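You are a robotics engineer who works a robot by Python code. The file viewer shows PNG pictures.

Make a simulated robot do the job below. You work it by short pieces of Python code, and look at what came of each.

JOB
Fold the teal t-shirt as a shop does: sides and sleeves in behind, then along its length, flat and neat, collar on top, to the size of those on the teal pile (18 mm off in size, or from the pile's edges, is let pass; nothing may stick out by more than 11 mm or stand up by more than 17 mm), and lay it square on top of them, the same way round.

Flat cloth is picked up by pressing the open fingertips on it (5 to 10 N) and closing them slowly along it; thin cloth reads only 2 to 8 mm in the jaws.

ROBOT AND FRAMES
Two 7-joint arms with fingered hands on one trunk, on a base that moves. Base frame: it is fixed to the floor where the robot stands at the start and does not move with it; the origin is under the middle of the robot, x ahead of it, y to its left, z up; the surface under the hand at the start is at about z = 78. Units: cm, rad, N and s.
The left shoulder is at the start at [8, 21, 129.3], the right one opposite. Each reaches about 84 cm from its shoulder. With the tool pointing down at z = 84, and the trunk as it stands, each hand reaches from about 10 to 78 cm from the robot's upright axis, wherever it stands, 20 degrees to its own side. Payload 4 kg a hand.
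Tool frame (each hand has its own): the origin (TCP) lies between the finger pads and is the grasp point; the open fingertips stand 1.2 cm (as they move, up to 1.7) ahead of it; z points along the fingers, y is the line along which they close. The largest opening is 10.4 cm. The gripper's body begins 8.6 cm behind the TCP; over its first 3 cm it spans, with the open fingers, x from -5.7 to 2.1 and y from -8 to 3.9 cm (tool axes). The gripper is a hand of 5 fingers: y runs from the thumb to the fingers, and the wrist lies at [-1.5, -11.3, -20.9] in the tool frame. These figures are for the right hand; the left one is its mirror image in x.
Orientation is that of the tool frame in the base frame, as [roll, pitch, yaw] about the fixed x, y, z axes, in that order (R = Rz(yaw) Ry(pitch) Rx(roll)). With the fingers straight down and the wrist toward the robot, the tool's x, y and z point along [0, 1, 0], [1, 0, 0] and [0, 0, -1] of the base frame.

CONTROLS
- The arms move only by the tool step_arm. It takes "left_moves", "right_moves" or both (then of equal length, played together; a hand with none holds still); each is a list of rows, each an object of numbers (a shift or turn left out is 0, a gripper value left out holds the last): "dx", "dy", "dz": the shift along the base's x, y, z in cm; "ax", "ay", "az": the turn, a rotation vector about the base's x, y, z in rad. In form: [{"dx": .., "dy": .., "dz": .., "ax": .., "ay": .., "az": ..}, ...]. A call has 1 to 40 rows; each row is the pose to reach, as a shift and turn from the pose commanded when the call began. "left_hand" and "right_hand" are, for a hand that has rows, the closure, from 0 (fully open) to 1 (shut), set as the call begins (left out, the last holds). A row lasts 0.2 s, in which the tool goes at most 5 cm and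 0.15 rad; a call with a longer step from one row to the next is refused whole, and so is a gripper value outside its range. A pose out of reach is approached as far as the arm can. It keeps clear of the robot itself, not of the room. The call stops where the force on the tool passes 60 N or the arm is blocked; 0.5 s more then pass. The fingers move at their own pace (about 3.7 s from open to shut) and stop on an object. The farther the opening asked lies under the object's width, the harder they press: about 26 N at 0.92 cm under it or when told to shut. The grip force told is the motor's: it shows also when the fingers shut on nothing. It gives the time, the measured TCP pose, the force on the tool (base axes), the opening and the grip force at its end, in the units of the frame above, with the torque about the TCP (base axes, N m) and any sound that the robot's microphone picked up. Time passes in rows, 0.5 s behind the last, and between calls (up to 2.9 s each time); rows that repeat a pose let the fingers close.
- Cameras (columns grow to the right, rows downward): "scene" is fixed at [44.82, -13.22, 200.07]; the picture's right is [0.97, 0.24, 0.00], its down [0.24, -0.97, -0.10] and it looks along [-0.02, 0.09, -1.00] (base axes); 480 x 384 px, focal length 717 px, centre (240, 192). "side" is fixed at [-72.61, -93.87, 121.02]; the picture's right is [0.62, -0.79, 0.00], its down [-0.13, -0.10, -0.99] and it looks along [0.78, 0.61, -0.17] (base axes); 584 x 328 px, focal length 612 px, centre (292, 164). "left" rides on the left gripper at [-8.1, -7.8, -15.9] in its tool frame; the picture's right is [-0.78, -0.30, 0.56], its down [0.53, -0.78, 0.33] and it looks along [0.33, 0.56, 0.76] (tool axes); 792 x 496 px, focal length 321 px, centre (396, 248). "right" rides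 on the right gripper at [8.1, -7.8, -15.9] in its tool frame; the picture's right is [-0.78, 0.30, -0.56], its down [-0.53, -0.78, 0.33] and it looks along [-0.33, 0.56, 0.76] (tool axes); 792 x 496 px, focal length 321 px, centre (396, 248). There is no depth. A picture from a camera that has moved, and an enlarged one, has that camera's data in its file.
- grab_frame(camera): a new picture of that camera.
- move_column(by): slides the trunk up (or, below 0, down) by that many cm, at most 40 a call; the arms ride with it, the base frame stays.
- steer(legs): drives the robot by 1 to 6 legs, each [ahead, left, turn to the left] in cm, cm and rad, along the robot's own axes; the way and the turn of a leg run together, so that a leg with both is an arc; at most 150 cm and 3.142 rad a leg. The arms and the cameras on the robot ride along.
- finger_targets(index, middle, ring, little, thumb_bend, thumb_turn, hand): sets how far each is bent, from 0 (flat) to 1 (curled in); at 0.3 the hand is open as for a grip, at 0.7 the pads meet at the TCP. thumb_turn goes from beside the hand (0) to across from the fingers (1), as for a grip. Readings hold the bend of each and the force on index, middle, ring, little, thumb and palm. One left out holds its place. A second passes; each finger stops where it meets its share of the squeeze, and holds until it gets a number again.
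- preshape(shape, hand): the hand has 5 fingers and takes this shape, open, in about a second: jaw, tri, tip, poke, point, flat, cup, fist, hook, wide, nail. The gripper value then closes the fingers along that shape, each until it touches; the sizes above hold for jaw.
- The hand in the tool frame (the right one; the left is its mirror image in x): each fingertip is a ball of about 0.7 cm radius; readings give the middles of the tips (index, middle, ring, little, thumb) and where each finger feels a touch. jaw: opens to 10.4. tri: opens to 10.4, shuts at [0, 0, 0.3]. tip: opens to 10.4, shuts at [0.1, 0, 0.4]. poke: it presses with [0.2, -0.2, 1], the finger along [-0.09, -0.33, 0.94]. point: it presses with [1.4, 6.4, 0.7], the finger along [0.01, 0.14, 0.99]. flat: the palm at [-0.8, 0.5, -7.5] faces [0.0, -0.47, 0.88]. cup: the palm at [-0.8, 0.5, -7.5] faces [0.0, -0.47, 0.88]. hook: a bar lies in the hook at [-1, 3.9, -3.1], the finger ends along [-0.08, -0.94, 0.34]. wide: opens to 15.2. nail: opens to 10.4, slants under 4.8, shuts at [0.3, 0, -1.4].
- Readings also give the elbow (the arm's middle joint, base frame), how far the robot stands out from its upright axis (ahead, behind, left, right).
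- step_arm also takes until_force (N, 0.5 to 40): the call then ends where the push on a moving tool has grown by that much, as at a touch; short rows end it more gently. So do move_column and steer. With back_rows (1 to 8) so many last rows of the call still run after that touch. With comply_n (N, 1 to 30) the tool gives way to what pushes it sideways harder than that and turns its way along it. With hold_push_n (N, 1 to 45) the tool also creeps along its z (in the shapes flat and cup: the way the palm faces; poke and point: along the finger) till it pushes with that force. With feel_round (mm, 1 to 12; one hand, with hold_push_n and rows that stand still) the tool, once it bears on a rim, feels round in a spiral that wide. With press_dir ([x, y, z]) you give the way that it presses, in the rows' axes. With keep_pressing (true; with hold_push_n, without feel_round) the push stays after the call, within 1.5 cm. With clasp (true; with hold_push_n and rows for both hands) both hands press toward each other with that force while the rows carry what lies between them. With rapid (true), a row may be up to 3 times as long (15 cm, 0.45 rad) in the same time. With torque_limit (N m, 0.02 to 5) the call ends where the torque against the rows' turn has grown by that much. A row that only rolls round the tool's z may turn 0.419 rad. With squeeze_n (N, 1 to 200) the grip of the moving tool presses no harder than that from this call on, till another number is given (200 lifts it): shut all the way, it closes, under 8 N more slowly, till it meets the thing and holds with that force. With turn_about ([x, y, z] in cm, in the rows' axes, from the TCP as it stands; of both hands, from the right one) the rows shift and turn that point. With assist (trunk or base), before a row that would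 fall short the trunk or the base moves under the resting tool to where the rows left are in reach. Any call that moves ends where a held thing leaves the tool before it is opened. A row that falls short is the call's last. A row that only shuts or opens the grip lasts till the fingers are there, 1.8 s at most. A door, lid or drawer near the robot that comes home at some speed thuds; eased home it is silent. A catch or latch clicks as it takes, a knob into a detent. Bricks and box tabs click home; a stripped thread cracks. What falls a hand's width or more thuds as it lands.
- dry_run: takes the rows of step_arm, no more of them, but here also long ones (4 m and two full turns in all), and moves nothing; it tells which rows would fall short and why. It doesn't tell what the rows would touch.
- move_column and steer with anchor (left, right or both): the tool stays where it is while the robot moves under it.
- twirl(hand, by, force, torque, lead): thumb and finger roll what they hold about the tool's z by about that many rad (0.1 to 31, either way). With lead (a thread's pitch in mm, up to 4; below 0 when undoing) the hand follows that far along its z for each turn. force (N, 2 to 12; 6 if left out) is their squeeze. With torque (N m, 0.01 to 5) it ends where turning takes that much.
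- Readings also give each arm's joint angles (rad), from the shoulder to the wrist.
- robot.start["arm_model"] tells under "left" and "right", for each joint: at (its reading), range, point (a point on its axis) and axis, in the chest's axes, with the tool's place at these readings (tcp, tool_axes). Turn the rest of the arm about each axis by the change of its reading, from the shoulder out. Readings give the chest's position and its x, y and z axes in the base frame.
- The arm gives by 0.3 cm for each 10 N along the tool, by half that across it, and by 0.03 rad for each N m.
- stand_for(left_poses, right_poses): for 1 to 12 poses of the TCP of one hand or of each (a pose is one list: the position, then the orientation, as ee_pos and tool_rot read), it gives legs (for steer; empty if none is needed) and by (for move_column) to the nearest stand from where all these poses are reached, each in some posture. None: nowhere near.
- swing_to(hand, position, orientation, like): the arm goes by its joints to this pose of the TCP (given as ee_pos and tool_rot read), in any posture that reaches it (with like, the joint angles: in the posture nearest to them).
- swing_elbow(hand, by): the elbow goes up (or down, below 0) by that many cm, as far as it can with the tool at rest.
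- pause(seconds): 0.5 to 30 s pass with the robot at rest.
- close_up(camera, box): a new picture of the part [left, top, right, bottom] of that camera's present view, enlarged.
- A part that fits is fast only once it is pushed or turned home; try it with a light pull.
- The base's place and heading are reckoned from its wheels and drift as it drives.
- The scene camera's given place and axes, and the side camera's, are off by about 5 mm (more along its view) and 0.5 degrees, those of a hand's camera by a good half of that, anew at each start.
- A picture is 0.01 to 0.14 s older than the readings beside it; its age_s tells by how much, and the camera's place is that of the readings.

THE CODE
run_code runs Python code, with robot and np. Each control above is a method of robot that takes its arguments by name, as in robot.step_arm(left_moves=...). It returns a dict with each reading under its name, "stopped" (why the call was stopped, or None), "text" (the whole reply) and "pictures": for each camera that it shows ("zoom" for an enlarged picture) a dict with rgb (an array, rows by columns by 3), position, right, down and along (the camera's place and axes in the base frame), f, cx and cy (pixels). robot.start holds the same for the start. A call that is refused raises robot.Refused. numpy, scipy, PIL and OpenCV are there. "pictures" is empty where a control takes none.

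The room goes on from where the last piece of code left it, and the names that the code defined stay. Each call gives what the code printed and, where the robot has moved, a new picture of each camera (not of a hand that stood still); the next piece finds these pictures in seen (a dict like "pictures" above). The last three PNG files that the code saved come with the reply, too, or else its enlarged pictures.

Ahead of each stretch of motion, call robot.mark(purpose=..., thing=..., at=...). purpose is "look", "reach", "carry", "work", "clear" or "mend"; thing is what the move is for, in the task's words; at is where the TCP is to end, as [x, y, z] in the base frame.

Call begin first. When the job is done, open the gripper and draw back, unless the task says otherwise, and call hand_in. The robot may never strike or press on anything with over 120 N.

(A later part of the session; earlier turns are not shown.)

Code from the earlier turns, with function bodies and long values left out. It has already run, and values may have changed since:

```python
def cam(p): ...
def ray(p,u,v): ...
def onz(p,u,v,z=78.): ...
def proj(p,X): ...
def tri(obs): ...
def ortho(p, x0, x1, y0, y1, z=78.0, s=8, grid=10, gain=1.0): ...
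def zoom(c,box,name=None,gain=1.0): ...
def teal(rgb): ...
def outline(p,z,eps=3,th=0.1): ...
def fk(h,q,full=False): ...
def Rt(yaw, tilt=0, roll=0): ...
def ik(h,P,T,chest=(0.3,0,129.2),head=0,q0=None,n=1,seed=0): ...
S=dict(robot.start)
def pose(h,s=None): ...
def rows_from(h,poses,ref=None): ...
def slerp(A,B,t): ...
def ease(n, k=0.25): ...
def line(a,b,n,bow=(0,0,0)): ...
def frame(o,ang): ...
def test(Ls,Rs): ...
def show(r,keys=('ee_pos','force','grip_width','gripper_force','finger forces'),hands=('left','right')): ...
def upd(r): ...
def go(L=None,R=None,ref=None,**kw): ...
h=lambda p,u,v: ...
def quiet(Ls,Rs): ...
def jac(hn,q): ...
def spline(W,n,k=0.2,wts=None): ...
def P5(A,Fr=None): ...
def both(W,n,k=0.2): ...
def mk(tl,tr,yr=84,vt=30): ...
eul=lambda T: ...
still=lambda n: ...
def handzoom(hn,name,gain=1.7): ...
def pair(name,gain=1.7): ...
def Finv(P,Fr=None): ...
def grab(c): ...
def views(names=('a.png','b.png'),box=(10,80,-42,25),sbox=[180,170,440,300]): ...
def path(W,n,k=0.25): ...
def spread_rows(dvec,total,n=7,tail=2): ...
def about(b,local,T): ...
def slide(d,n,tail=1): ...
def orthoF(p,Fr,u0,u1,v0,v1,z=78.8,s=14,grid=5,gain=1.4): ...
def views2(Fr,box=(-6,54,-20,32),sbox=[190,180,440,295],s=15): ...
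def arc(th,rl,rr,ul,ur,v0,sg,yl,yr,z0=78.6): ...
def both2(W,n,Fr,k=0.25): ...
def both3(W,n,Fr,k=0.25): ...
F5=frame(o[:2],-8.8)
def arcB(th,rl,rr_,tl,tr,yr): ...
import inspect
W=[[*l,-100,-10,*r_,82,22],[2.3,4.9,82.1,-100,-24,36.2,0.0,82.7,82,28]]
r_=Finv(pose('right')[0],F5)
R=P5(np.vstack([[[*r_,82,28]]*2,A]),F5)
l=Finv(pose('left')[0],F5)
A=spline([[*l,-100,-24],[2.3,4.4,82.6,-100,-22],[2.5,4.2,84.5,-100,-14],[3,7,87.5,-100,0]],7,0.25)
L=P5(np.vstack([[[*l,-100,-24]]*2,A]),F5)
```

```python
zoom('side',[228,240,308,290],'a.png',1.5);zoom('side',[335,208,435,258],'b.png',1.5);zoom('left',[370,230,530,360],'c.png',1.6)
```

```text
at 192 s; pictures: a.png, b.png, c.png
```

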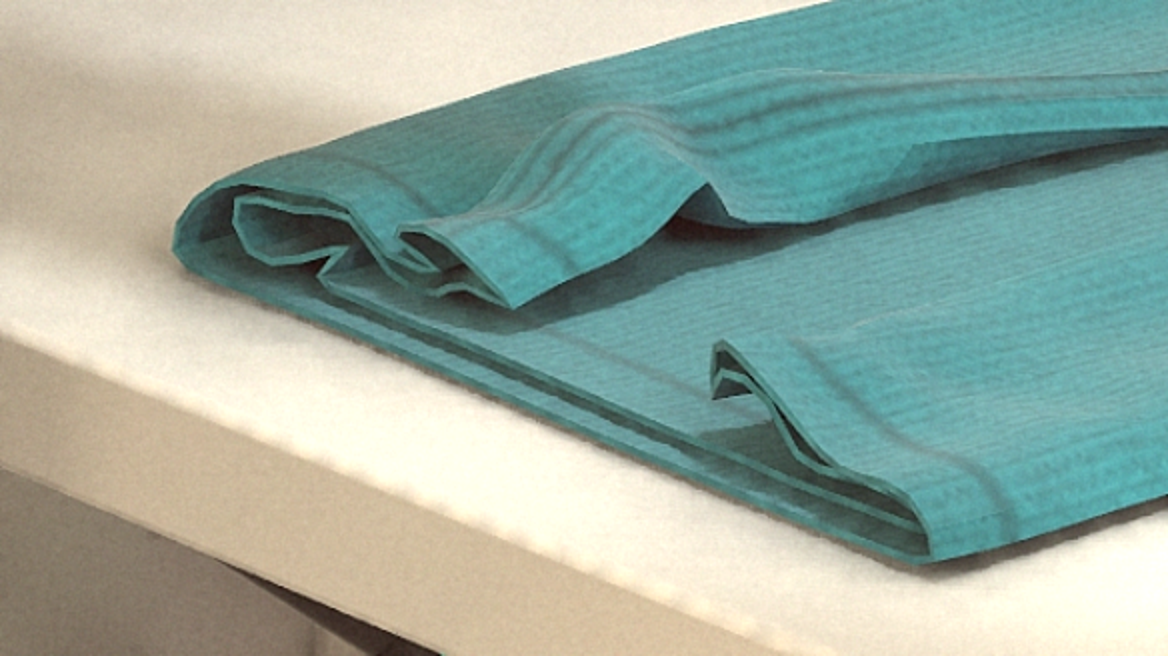

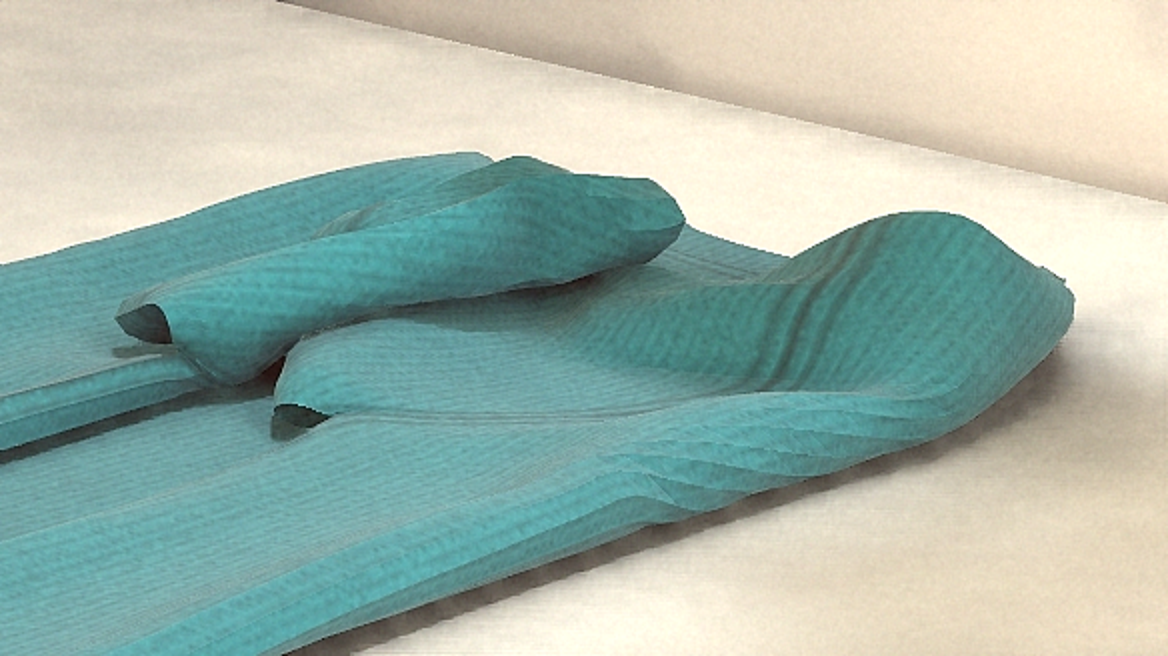

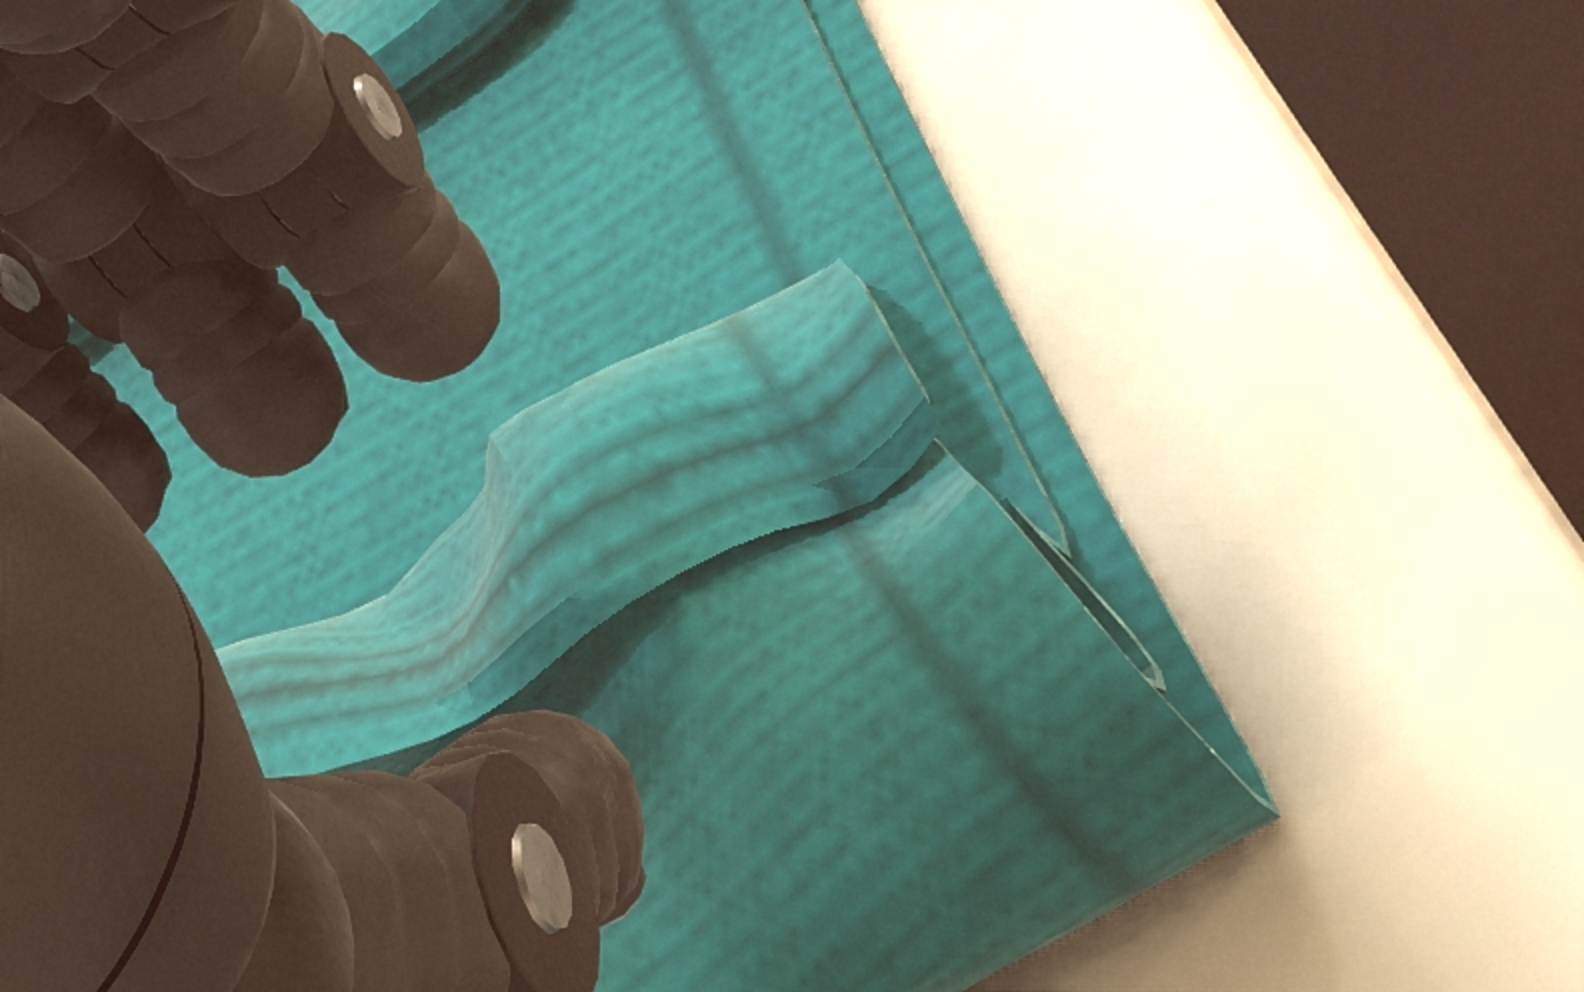

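```python
zr=zoom('right',[235,225,435,385],'a.png',1.9)
p=grab('scene')
c=proj(p,np.array([F5(36,1,81)]))[0];print(c)
zs=zoom('scene',[int(c[0]-65),int(c[1]-52),int(c[0]+65),int(c[1]+52)],'b.png',1.7)
orthoF(zs,F5,24,50,-11,13,z=81.3,s=36,grid=2,gain=1.7).save('c.png')
print(zr['rgb'].shape,zs['rgb'].shape)
```

```text
[289.51457534 317.76535206]
(496, 792, 3) (384, 480, 3)
at 192 s; pictures: a.png, b.png, c.png
```

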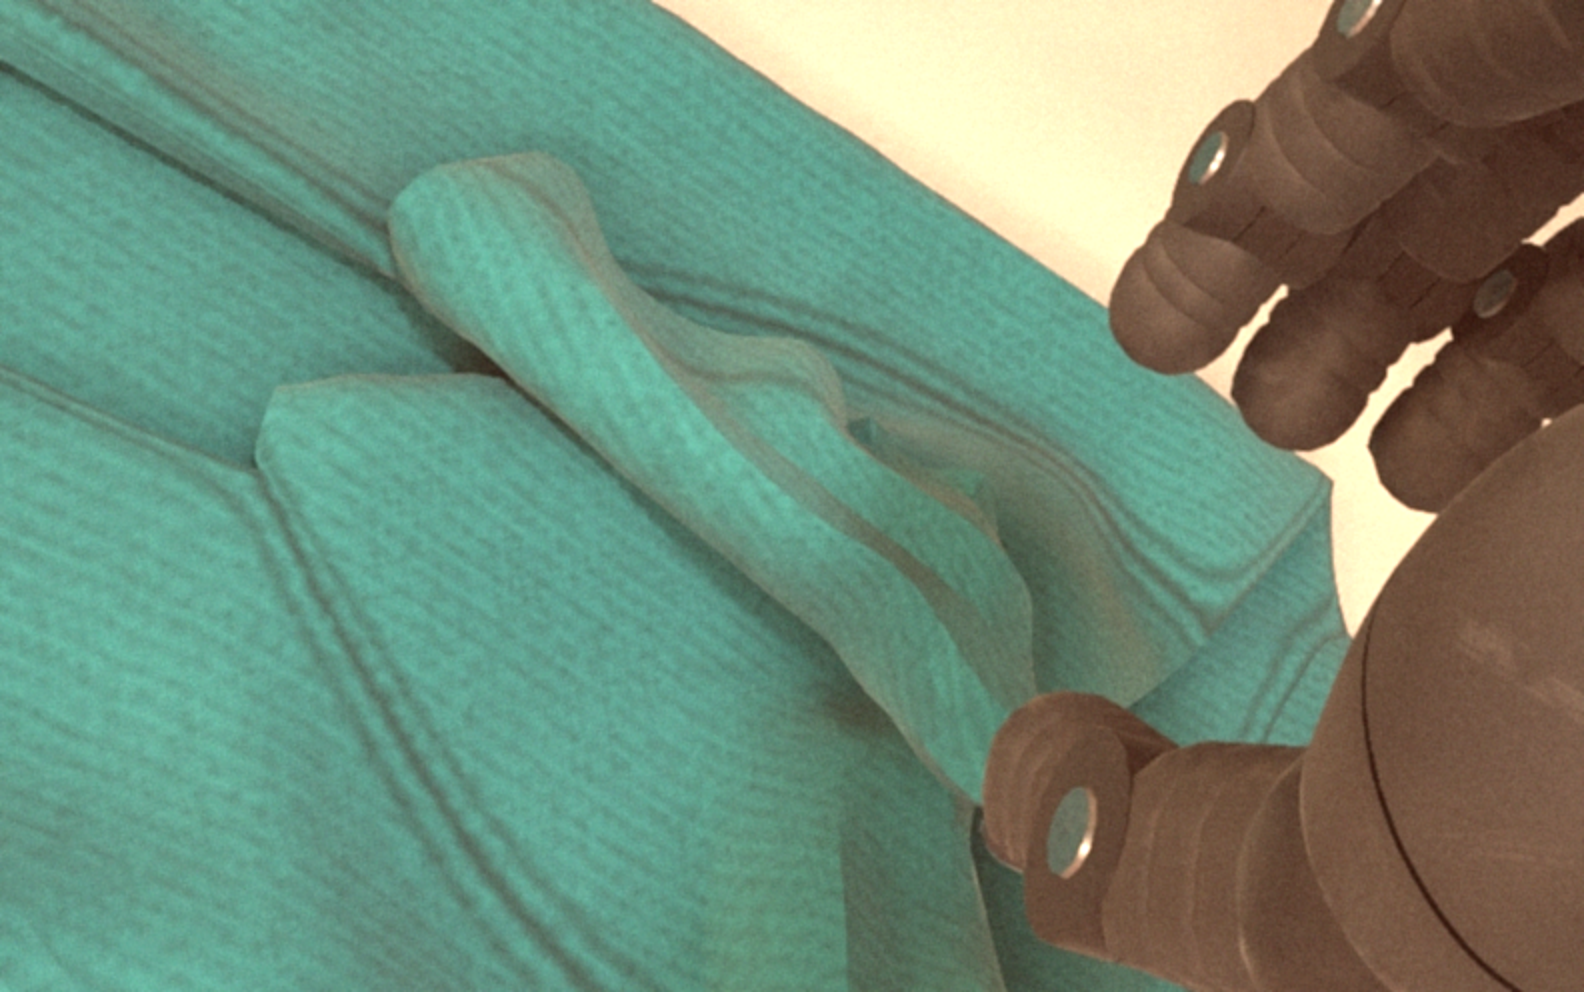

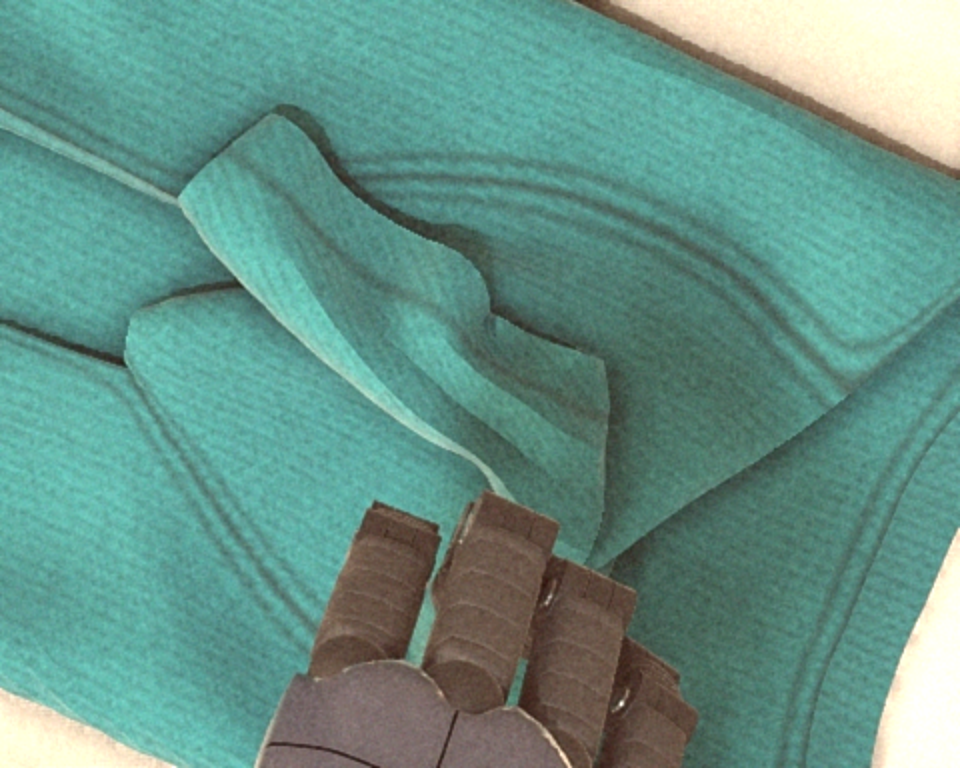

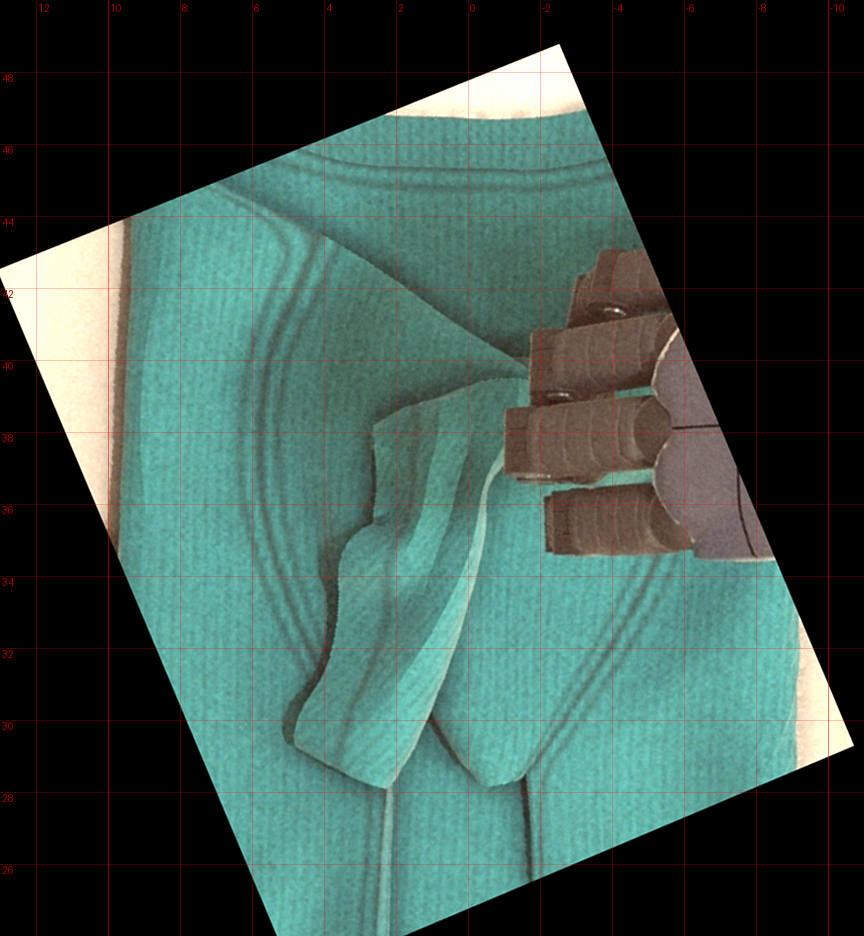

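```python
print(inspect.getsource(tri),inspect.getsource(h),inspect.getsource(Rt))
for nm,a,b in [('near corner',(277,114),(545,153)),('bump',(490,315),(850,425)),('far corner',(603,358),(985,470)),('seam top',(845,395),(1205,635)),('A armpit',(127,362),(257,465)),('bump top',(470,262),(805,342))]:
    o=tri([h(zs,*a),h(zr,*b)]);print(nm,Finv(o[0] if isinstance(o,tuple) else o,F5),o[1] if isinstance(o,tuple) else '')
print({k:S[k] for k in S if 'right' in k and ('tip' in k or 'joint' in k or 'elbow' in k)})
```

```text
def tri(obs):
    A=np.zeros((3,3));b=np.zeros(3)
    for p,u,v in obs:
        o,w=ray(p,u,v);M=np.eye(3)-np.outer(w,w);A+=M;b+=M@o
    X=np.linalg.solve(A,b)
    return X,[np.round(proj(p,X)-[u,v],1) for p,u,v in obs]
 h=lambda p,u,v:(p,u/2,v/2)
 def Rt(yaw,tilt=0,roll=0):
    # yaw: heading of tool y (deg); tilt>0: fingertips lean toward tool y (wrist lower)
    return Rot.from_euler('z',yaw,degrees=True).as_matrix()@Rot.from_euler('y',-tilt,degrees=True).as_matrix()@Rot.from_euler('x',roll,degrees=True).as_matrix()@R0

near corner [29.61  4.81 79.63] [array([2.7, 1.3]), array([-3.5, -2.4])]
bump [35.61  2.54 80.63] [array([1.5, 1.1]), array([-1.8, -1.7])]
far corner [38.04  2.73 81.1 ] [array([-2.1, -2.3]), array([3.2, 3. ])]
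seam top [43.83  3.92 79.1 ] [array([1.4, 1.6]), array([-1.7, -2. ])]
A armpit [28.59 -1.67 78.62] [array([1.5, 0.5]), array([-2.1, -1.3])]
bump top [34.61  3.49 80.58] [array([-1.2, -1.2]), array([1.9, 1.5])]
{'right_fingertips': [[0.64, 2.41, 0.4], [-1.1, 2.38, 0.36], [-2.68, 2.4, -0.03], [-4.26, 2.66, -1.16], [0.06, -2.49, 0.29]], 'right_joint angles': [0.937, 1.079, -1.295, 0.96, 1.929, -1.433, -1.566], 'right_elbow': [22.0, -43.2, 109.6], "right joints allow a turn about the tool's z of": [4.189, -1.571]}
at 192 s; pictures: none, as the robot has not moved
```

```python
robot.mark(purpose='work',thing='teal t-shirt, smooth the sleeve',at=[float(x) for x in pose('right')[0]])
r=upd(robot.preshape(shape='flat',hand='right'));show(r)
print(S['right_fingertips']);print(r['text'])
p=views2(F5,sbox=[290,130,500,280]);pair('c.png')
```

```text
t 193.2 stopped None chest [0.24, -0.17, 124.24]
  left {'ee_pos': [23.11, -9.23, 87.48], 'force': [0.5, -0.6, 0.4], 'grip_width': 3.06, 'gripper_force': 0.0, 'finger forces': [0.0, 0.1, 0.0, 0.0, 0.0, 0.0]}
  right {'ee_pos': [53.05, -26.0, 91.0], 'force': [1.9, 0.4, -1.0], 'grip_width': 9.59, 'gripper_force': 0.1, 'finger forces': [0.0, 0.0, 0.1, 0.1, 0.0, 0.0]}
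[[1.07, 9.06, -1.88], [-1.07, 9.93, -1.34], [-3.3, 9.42, -2.07], [-5.4, 7.0, -3.03], [4.51, 5.46, -4.75]]
time_s: 193.2
left_ee_pos: [23.11, -9.23, 87.48]
left_tool_rot: [3.14, 0.005, -0.176]
left_force: [0.5, -0.6, 0.4]
left_moment: [0.14, 0.07, -0.05]
left_grip_width: 3.06
left_gripper_force: 0.0
left_shape: jaw
left_bend: [0.59, 0.59, 0.59, 0.59, 0.58, 1.0]
left_finger forces: [0.0, 0.1, 0.0, 0.0, 0.0, 0.0]
left_fingertips: [[-0.59, 2.25, 0.37], [1.04, 2.2, 0.39], [2.78, 2.15, -0.06], [4.22, 2.35, -1.17], [0.03, -2.21, 0.29]]
left_joint angles: [1.091, -0.318, -1.693, 1.927, 0.281, -1.698, -1.107]
left_elbow: [2.0, 13.8, 95.7]
right_ee_pos: [53.05, -26.0, 91.0]
right_tool_rot: [2.878, 0.005, 3.004]
right_force: [1.9, 0.4, -1.0]
right_moment: [-0.05, 0.39, -0.08]
right_grip_width: 9.59
right_gripper_force: 0.1
right_shape: flat
right_bend: [0.05, 0.05, 0.03, 0.1, 0.33, 0.1]
right_finger forces: [0.0, 0.0, 0.1, 0.1, 0.0, 0.0]
right_fingertips: [[1.07, 9.06, -1.88], [-1.07, 9.93, -1.34], [-3.3, 9.42, -2.07], [-5.4, 7.0, -3.03], [4.51, 5.46, -4.75]]
right_joint angles: [0.937, 1.079, -1.295, 0.96, 1.929, -1.433, -1.566]
right_elbow: [22.0, -43.2, 109.6]
trunk travel left (down, up): [-61.8, 22.2]
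robot x, y, heading: [-0.31, -0.3, -0.003]
stands out: [60.0, 27.0, 30.0, 51.0]
chest position: [0.24, -0.17, 124.24]
chest axes: [[1.0, 0.0, -0.0019], [0.0, 1.0, 0.0013], [0.0019, -0.0013, 1.0]]
at 193 s; pictures: scene, right, side, a.png, b.png, c.png
```

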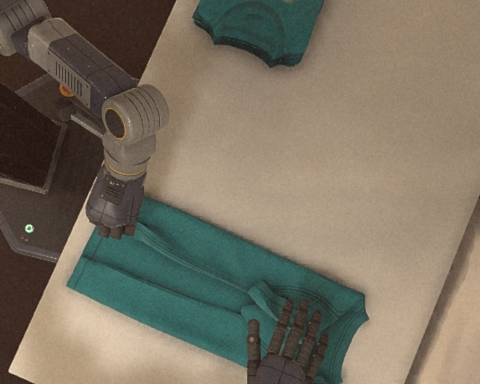

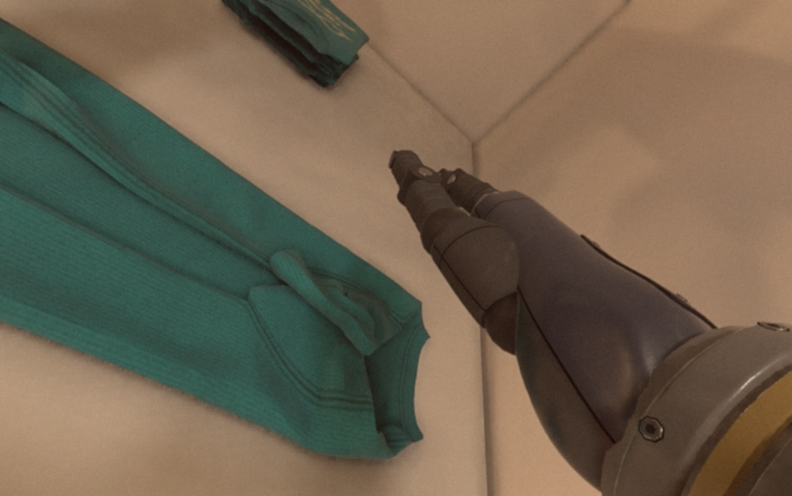

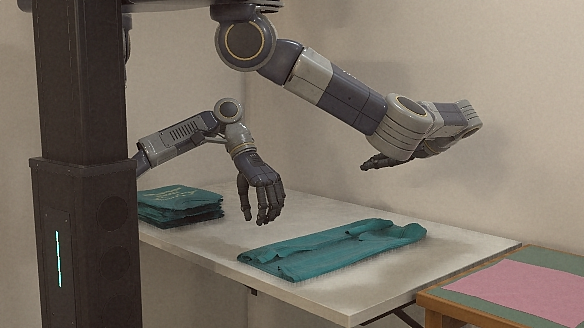

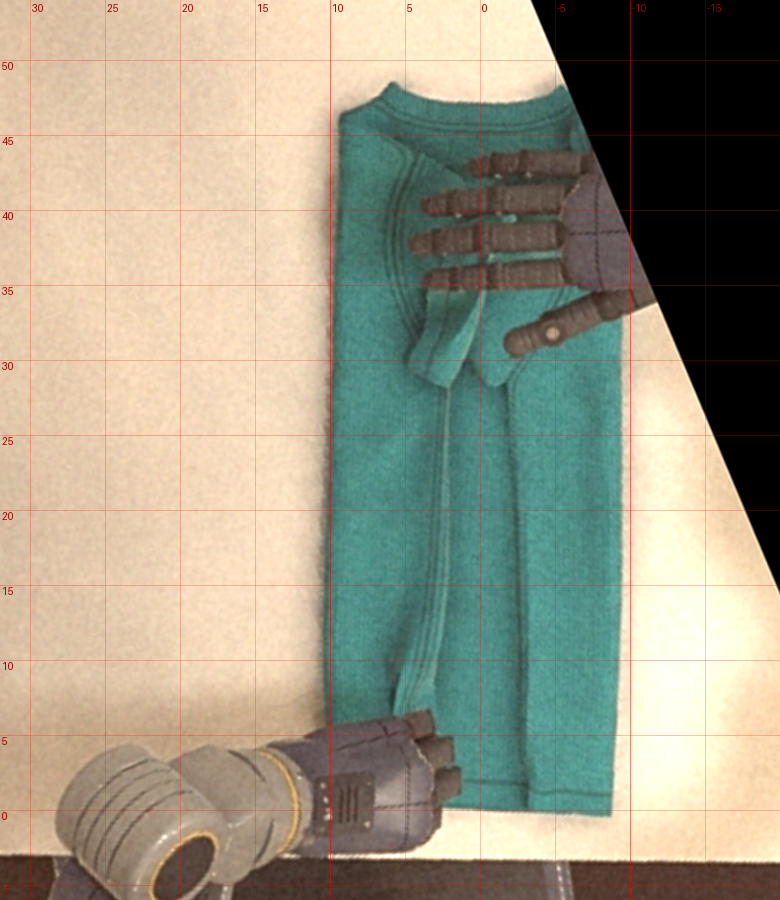

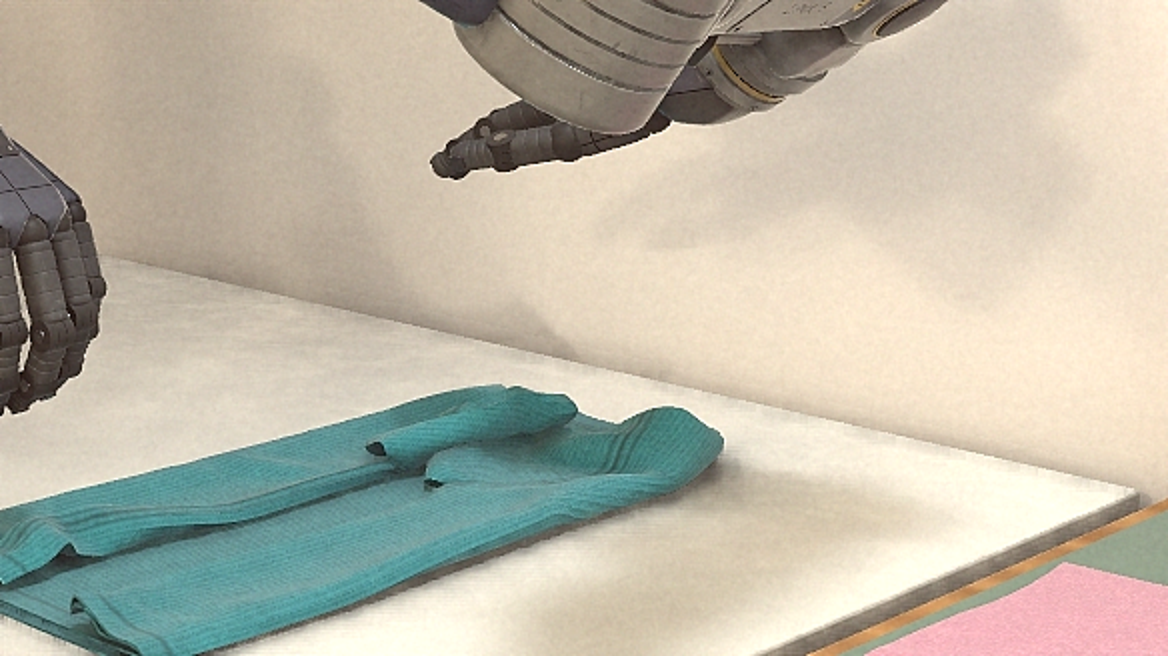

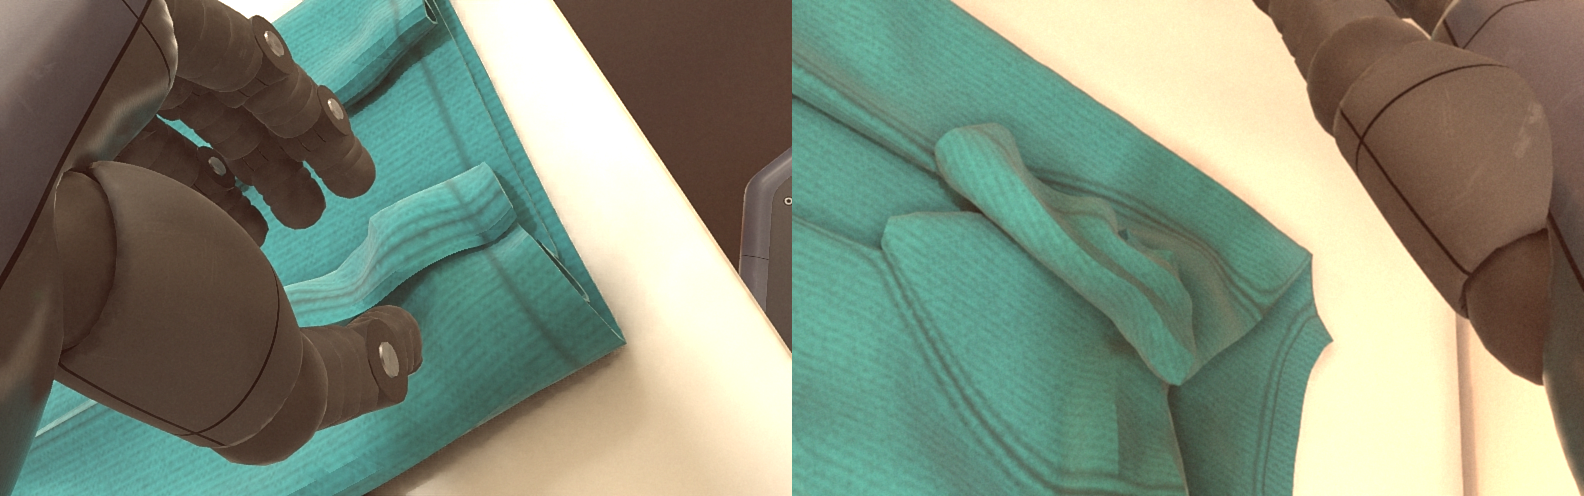

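```python
zd=zoom('side',[335,208,435,258],None);print(zd['rgb'].shape)
zr=zoom('right',[235,225,435,385],'a.png',1.9)
def onplane(p,u,v,P0,N):
    o,w=ray(p,u,v);t=((P0-o)@N)/(w@N);return o+t*w
a=F5(28,3.0,0);b=F5(39.5,-1.0,0);N=np.cross(b-a,[0,0,1])
for px in [(170,300),(250,268),(330,236),(420,205),(520,178),(650,180),(685,220),(450,295),(600,280)]:
    print(px,Finv(onplane(zd,px[0]/2,px[1]/2,a,N),F5))
# sleeve A hump
for px,v in [((290,345),-0.3),((330,330),0.5),((930,212),-6.5),((800,392),-8.5),((560,320),-3)]:
    print('A',px,Finv(onplane(zd,px[0]/2,px[1]/2,F5(0,v,0),F5(0,1,0)-F5(0,0,0)),F5))
for nm,a_,b_ in [('tip',(685,220),(975,815)),('near',(120,315),(545,153))]:
    o=tri([h(zd,*a_),h(zr,*b_)]);print(nm,Finv(o[0],F5),o[1])
# check of side camera on the table: hem corner A bottom
zh=zoom('side',[228,240,308,290],None);print(Finv(onplane(zh,925/2,562/2,F5(0,-8.7,0),F5(0,1,0)-F5(0,0,0)),F5))
```

```text
(328, 584, 3)
(170, 300) [28.07  2.98 80.68]
(250, 268) [29.83  2.36 81.15]
(330, 236) [31.62  1.74 81.62]
(420, 205) [33.64  1.04 82.05]
(520, 178) [35.93  0.24 82.37]
(650, 180) [38.96 -0.81 81.98]
(685, 220) [39.81 -1.11 81.01]
(450, 295) [34.38  0.78 80.02]
(600, 280) [37.85 -0.43 79.93]
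A (290, 345) [28.02 -0.3  80.44]
A (330, 330) [30.2   0.5  80.15]
A (930, 212) [40.99 -6.5  82.03]
A (800, 392) [33.98 -8.5  80.03]
A (560, 320) [33.27 -3.   80.49]
tip [38.93 -2.33 81.29] [array([10.4,  2.7]), array([ -2.2, -16.7])]
near [29.66  5.44 79.34] [array([5.7, 4.4]), array([ 1.6, -9.4])]
[-1.15 -8.7  78.29]
at 193 s; pictures: a.png
```

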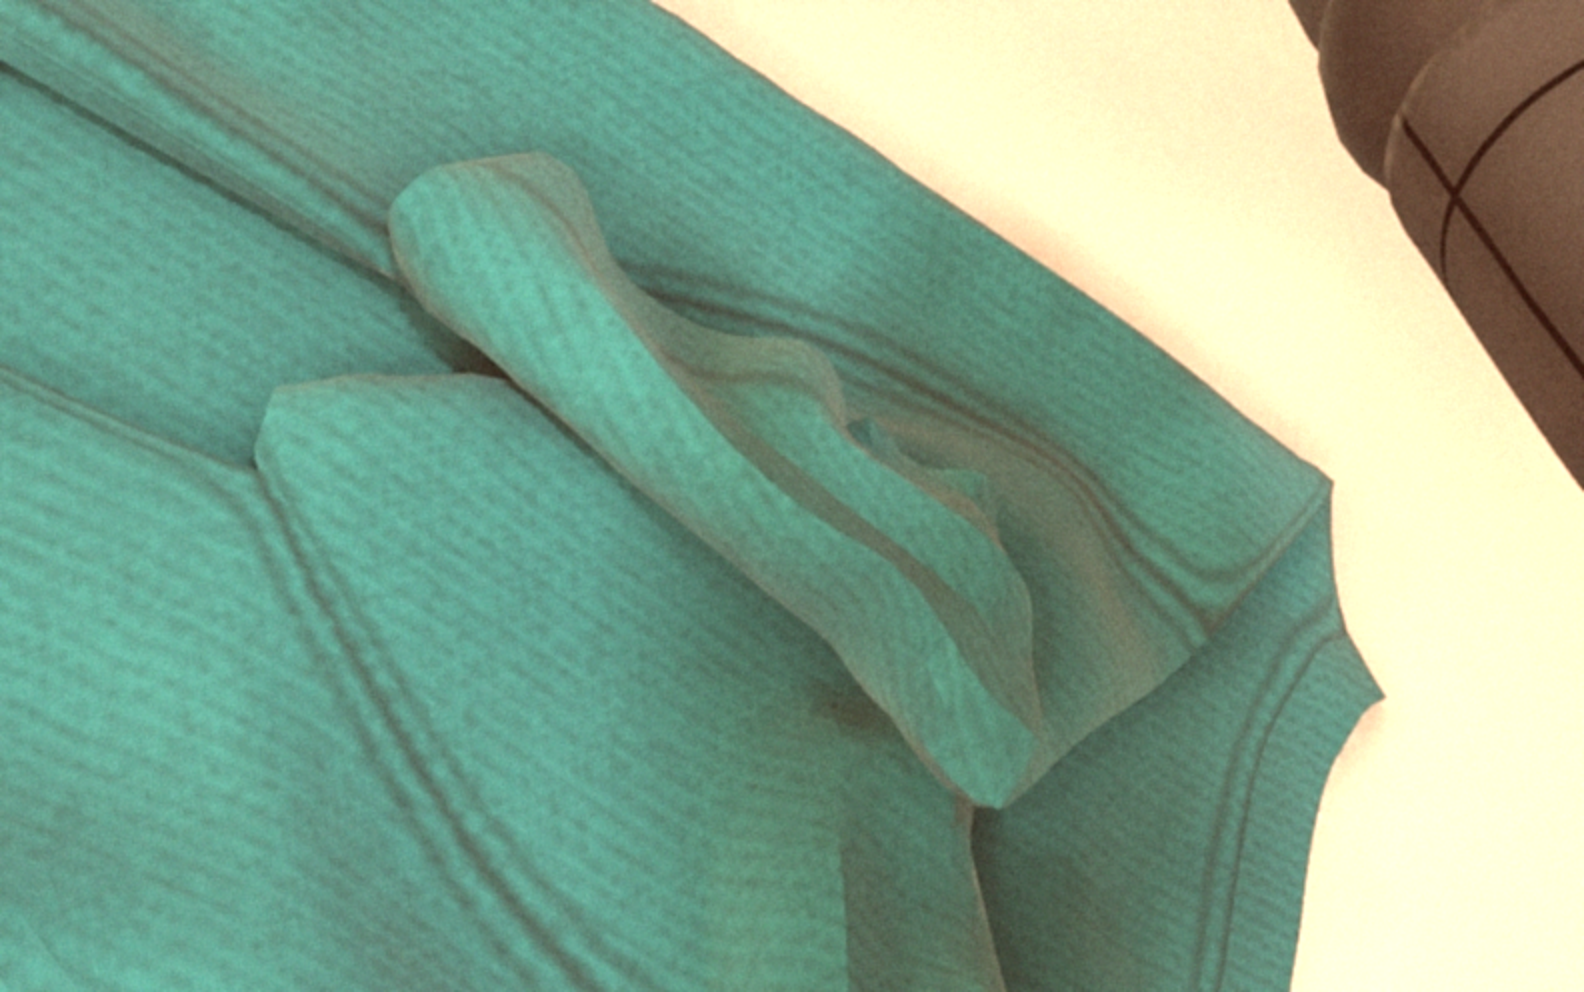

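```python
MT={'right':np.array([-1.07,9.93,-1.34]),'left':np.array([1.07,9.93,-1.34])}
def tipP(A,hand,Fr,off=None):
    out=[]
    for a in A:
        T=Rt(*a[3:]);out.append((Fr(*a[:3])+np.array([0,0,0.7])-T@(MT[hand] if off is None else off),T))
    return out
def tipnow(hand,Fr):
    P,T=pose(hand);return Finv(P+T@MT[hand]-np.array([0,0,0.7]),Fr)
t0=tipnow('right',F5);print(t0)
A=spline([[*t0,82,15],[36.3,5.6,86,67,19],[36.1,5.3,81.6,61,20],[35.6,4.0,80.65,61,20],[33.9,-0.7,80.6,61,20]],18,0.2,[6.,5.,2.5,6.])
R=tipP(A,'right',F5);print(quiet(None,R))
robot.mark(purpose='work',thing='teal t-shirt, smooth the sleeve',at=[float(x) for x in R[-1][0]])
r=go(None,R)
p=views2(F5,sbox=[320,190,450,263]);zoom('right',[200,60,600,310],'c.png',1.9)
```

```text
[35.92  4.25 94.19]
every row is in reach
t 197.2 stopped None chest [0.19, -0.17, 124.28]
  left {'ee_pos': [23.11, -9.22, 87.47], 'force': [0.6, -0.6, 0.6], 'grip_width': 3.06, 'gripper_force': 0.0, 'finger forces': [0.0, 0.1, 0.0, 0.0, 0.1, 0.1]}
  right {'ee_pos': [47.3, -28.88, 76.61], 'force': [1.3, 0.7, 0.6], 'grip_width': 0.0, 'gripper_force': 0.1, 'finger forces': [0.0, 0.0, 0.0, 0.1, 0.1, 0.1]}
at 197 s; pictures: scene, right, side, a.png, b.png, c.png
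```

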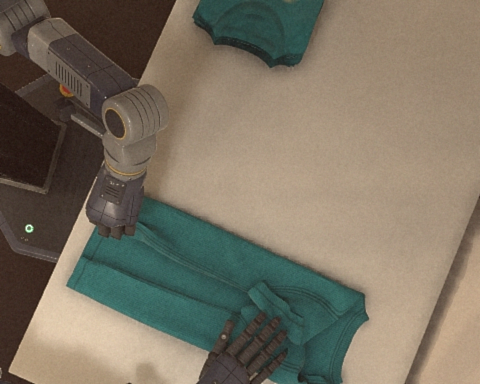

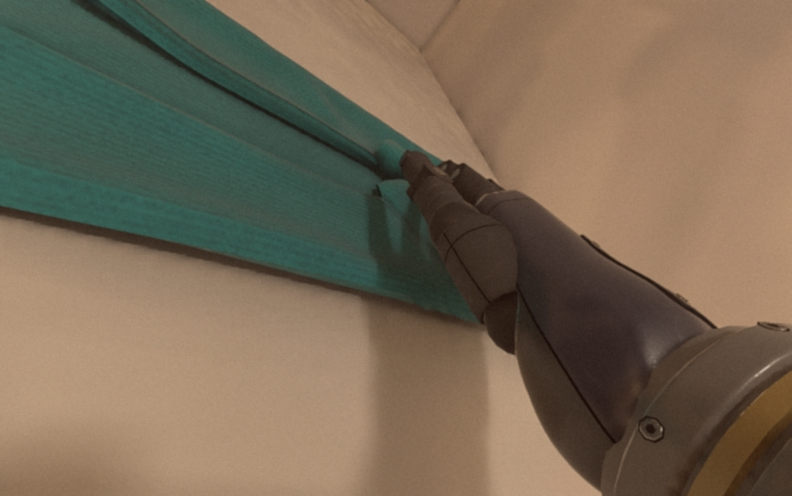

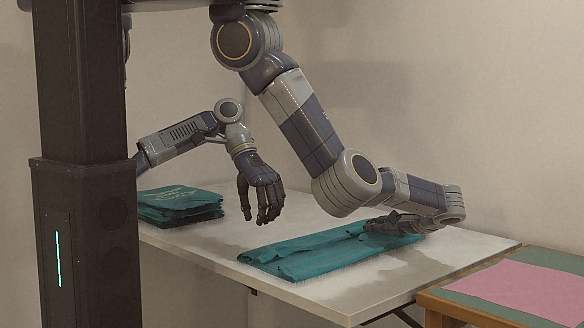

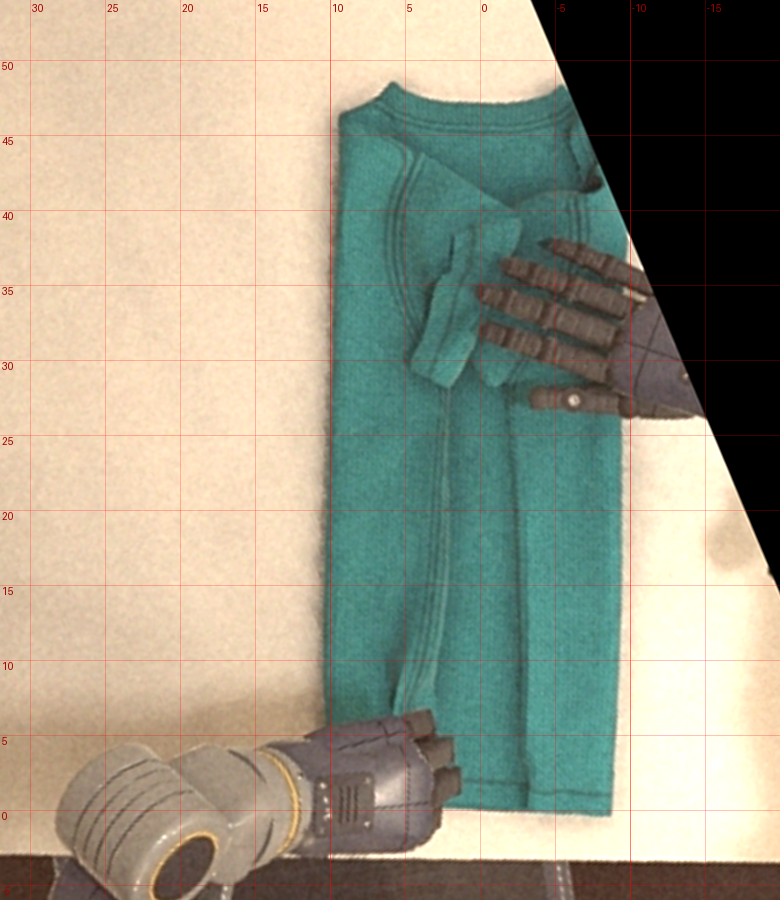

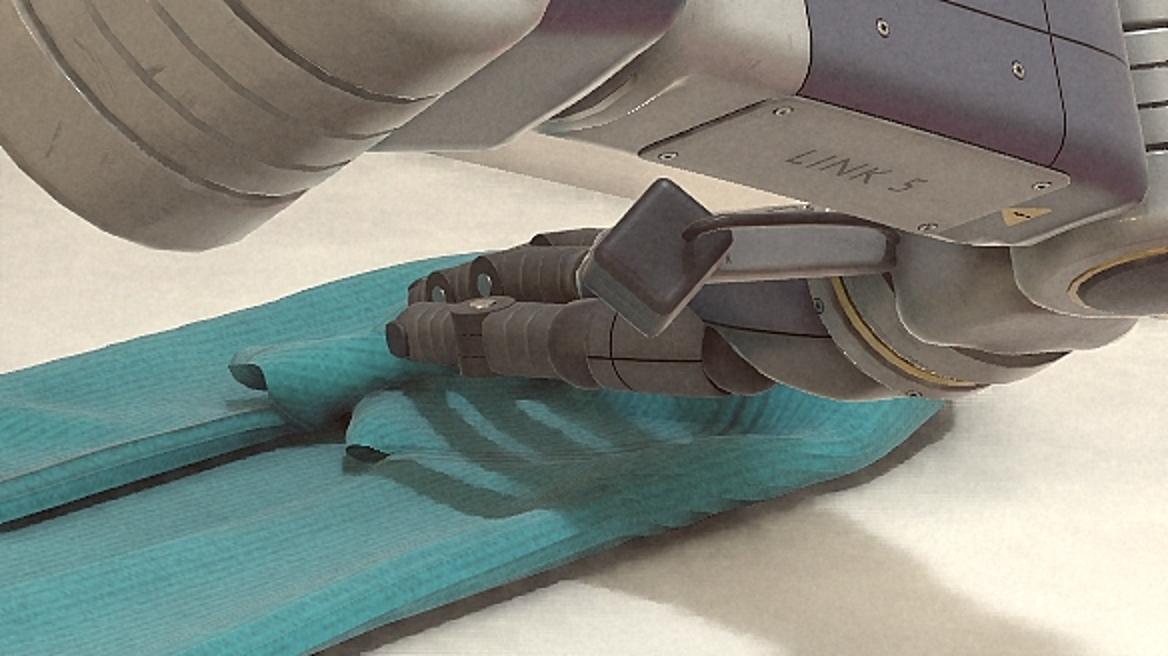

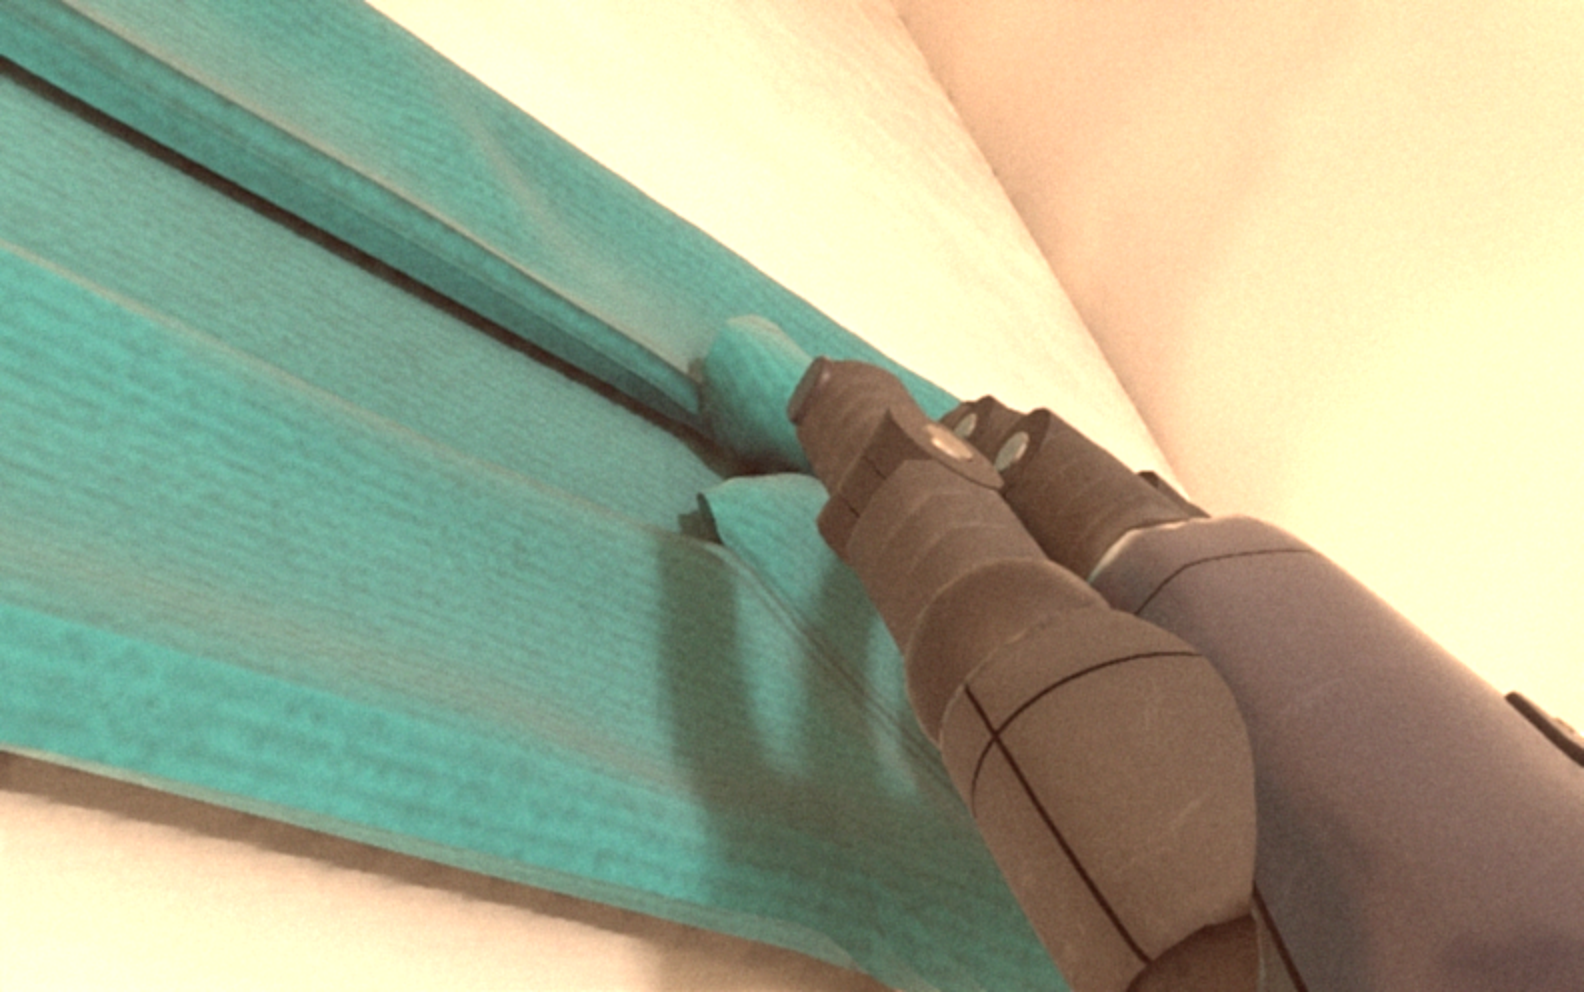

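```python
print(S['right_elbow'],S['right_joint angles'])
r_=Finv(pose('right')[0],F5)
A=spline([[*r_,61,20],[r_[0]+0.3,r_[1]+0.8,r_[2]+3,61,18],[33,-2.5,84,63,15],[35.2,3.5,86.5,64,14]],9,0.25)
R=P5(A,F5);print(quiet(None,R))
robot.mark(purpose='mend',thing='teal t-shirt, turned-back cuff',at=[float(x) for x in R[-1][0]])
r=go(None,R)
r=upd(robot.preshape(shape='hook',hand='right'));show(r);print(S['right_fingertips'],S['right_elbow'],S['right_joint angles'])
p=views2(F5,sbox=[320,190,450,263]);zoom('right',[220,180,480,380],'c.png',1.9)
```

```text
[11.5, -39.5, 100.9] [1.279, 0.688, -1.374, 0.983, 1.787, -1.175, -1.724]
every row is in reach
t 199.5 stopped None chest [0.22, -0.14, 124.23]
  left {'ee_pos': [23.1, -9.22, 87.48], 'force': [0.5, -0.6, 0.5], 'grip_width': 3.06, 'gripper_force': 0.0, 'finger forces': [0.1, 0.1, 0.0, 0.1, 0.0, 0.1]}
  right {'ee_pos': [54.56, -17.57, 86.58], 'force': [1.6, -1.4, 0.9], 'grip_width': 0.0, 'gripper_force': 0.1, 'finger forces': [0.0, 0.0, 0.1, 0.0, 0.1, 0.0]}
t 200.4 stopped None chest [0.23, -0.14, 124.23]
  left {'ee_pos': [23.11, -9.22, 87.48], 'force': [0.6, -0.6, 0.5], 'grip_width': 3.06, 'gripper_force': 0.0, 'finger forces': [0.1, 0.0, 0.0, 0.0, 0.1, 0.1]}
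  right {'ee_pos': [54.55, -17.6, 86.56], 'force': [1.5, -1.2, 1.0], 'grip_width': 4.0, 'gripper_force': 0.0, 'finger forces': [0.0, 0.0, 0.0, 0.0, 0.0, 0.1]}
[[0.78, 3.49, -1.57], [-0.99, 4.14, -0.66], [-2.85, 3.29, -1.41], [-4.79, 2.66, -2.82], [4.9, 4.87, -4.32]] [19.8, -41.0, 105.1] [0.953, 0.89, -1.377, 1.223, 1.67, -1.004, -1.155]
at 200 s; pictures: scene, right, side, a.png, b.png, c.png
```

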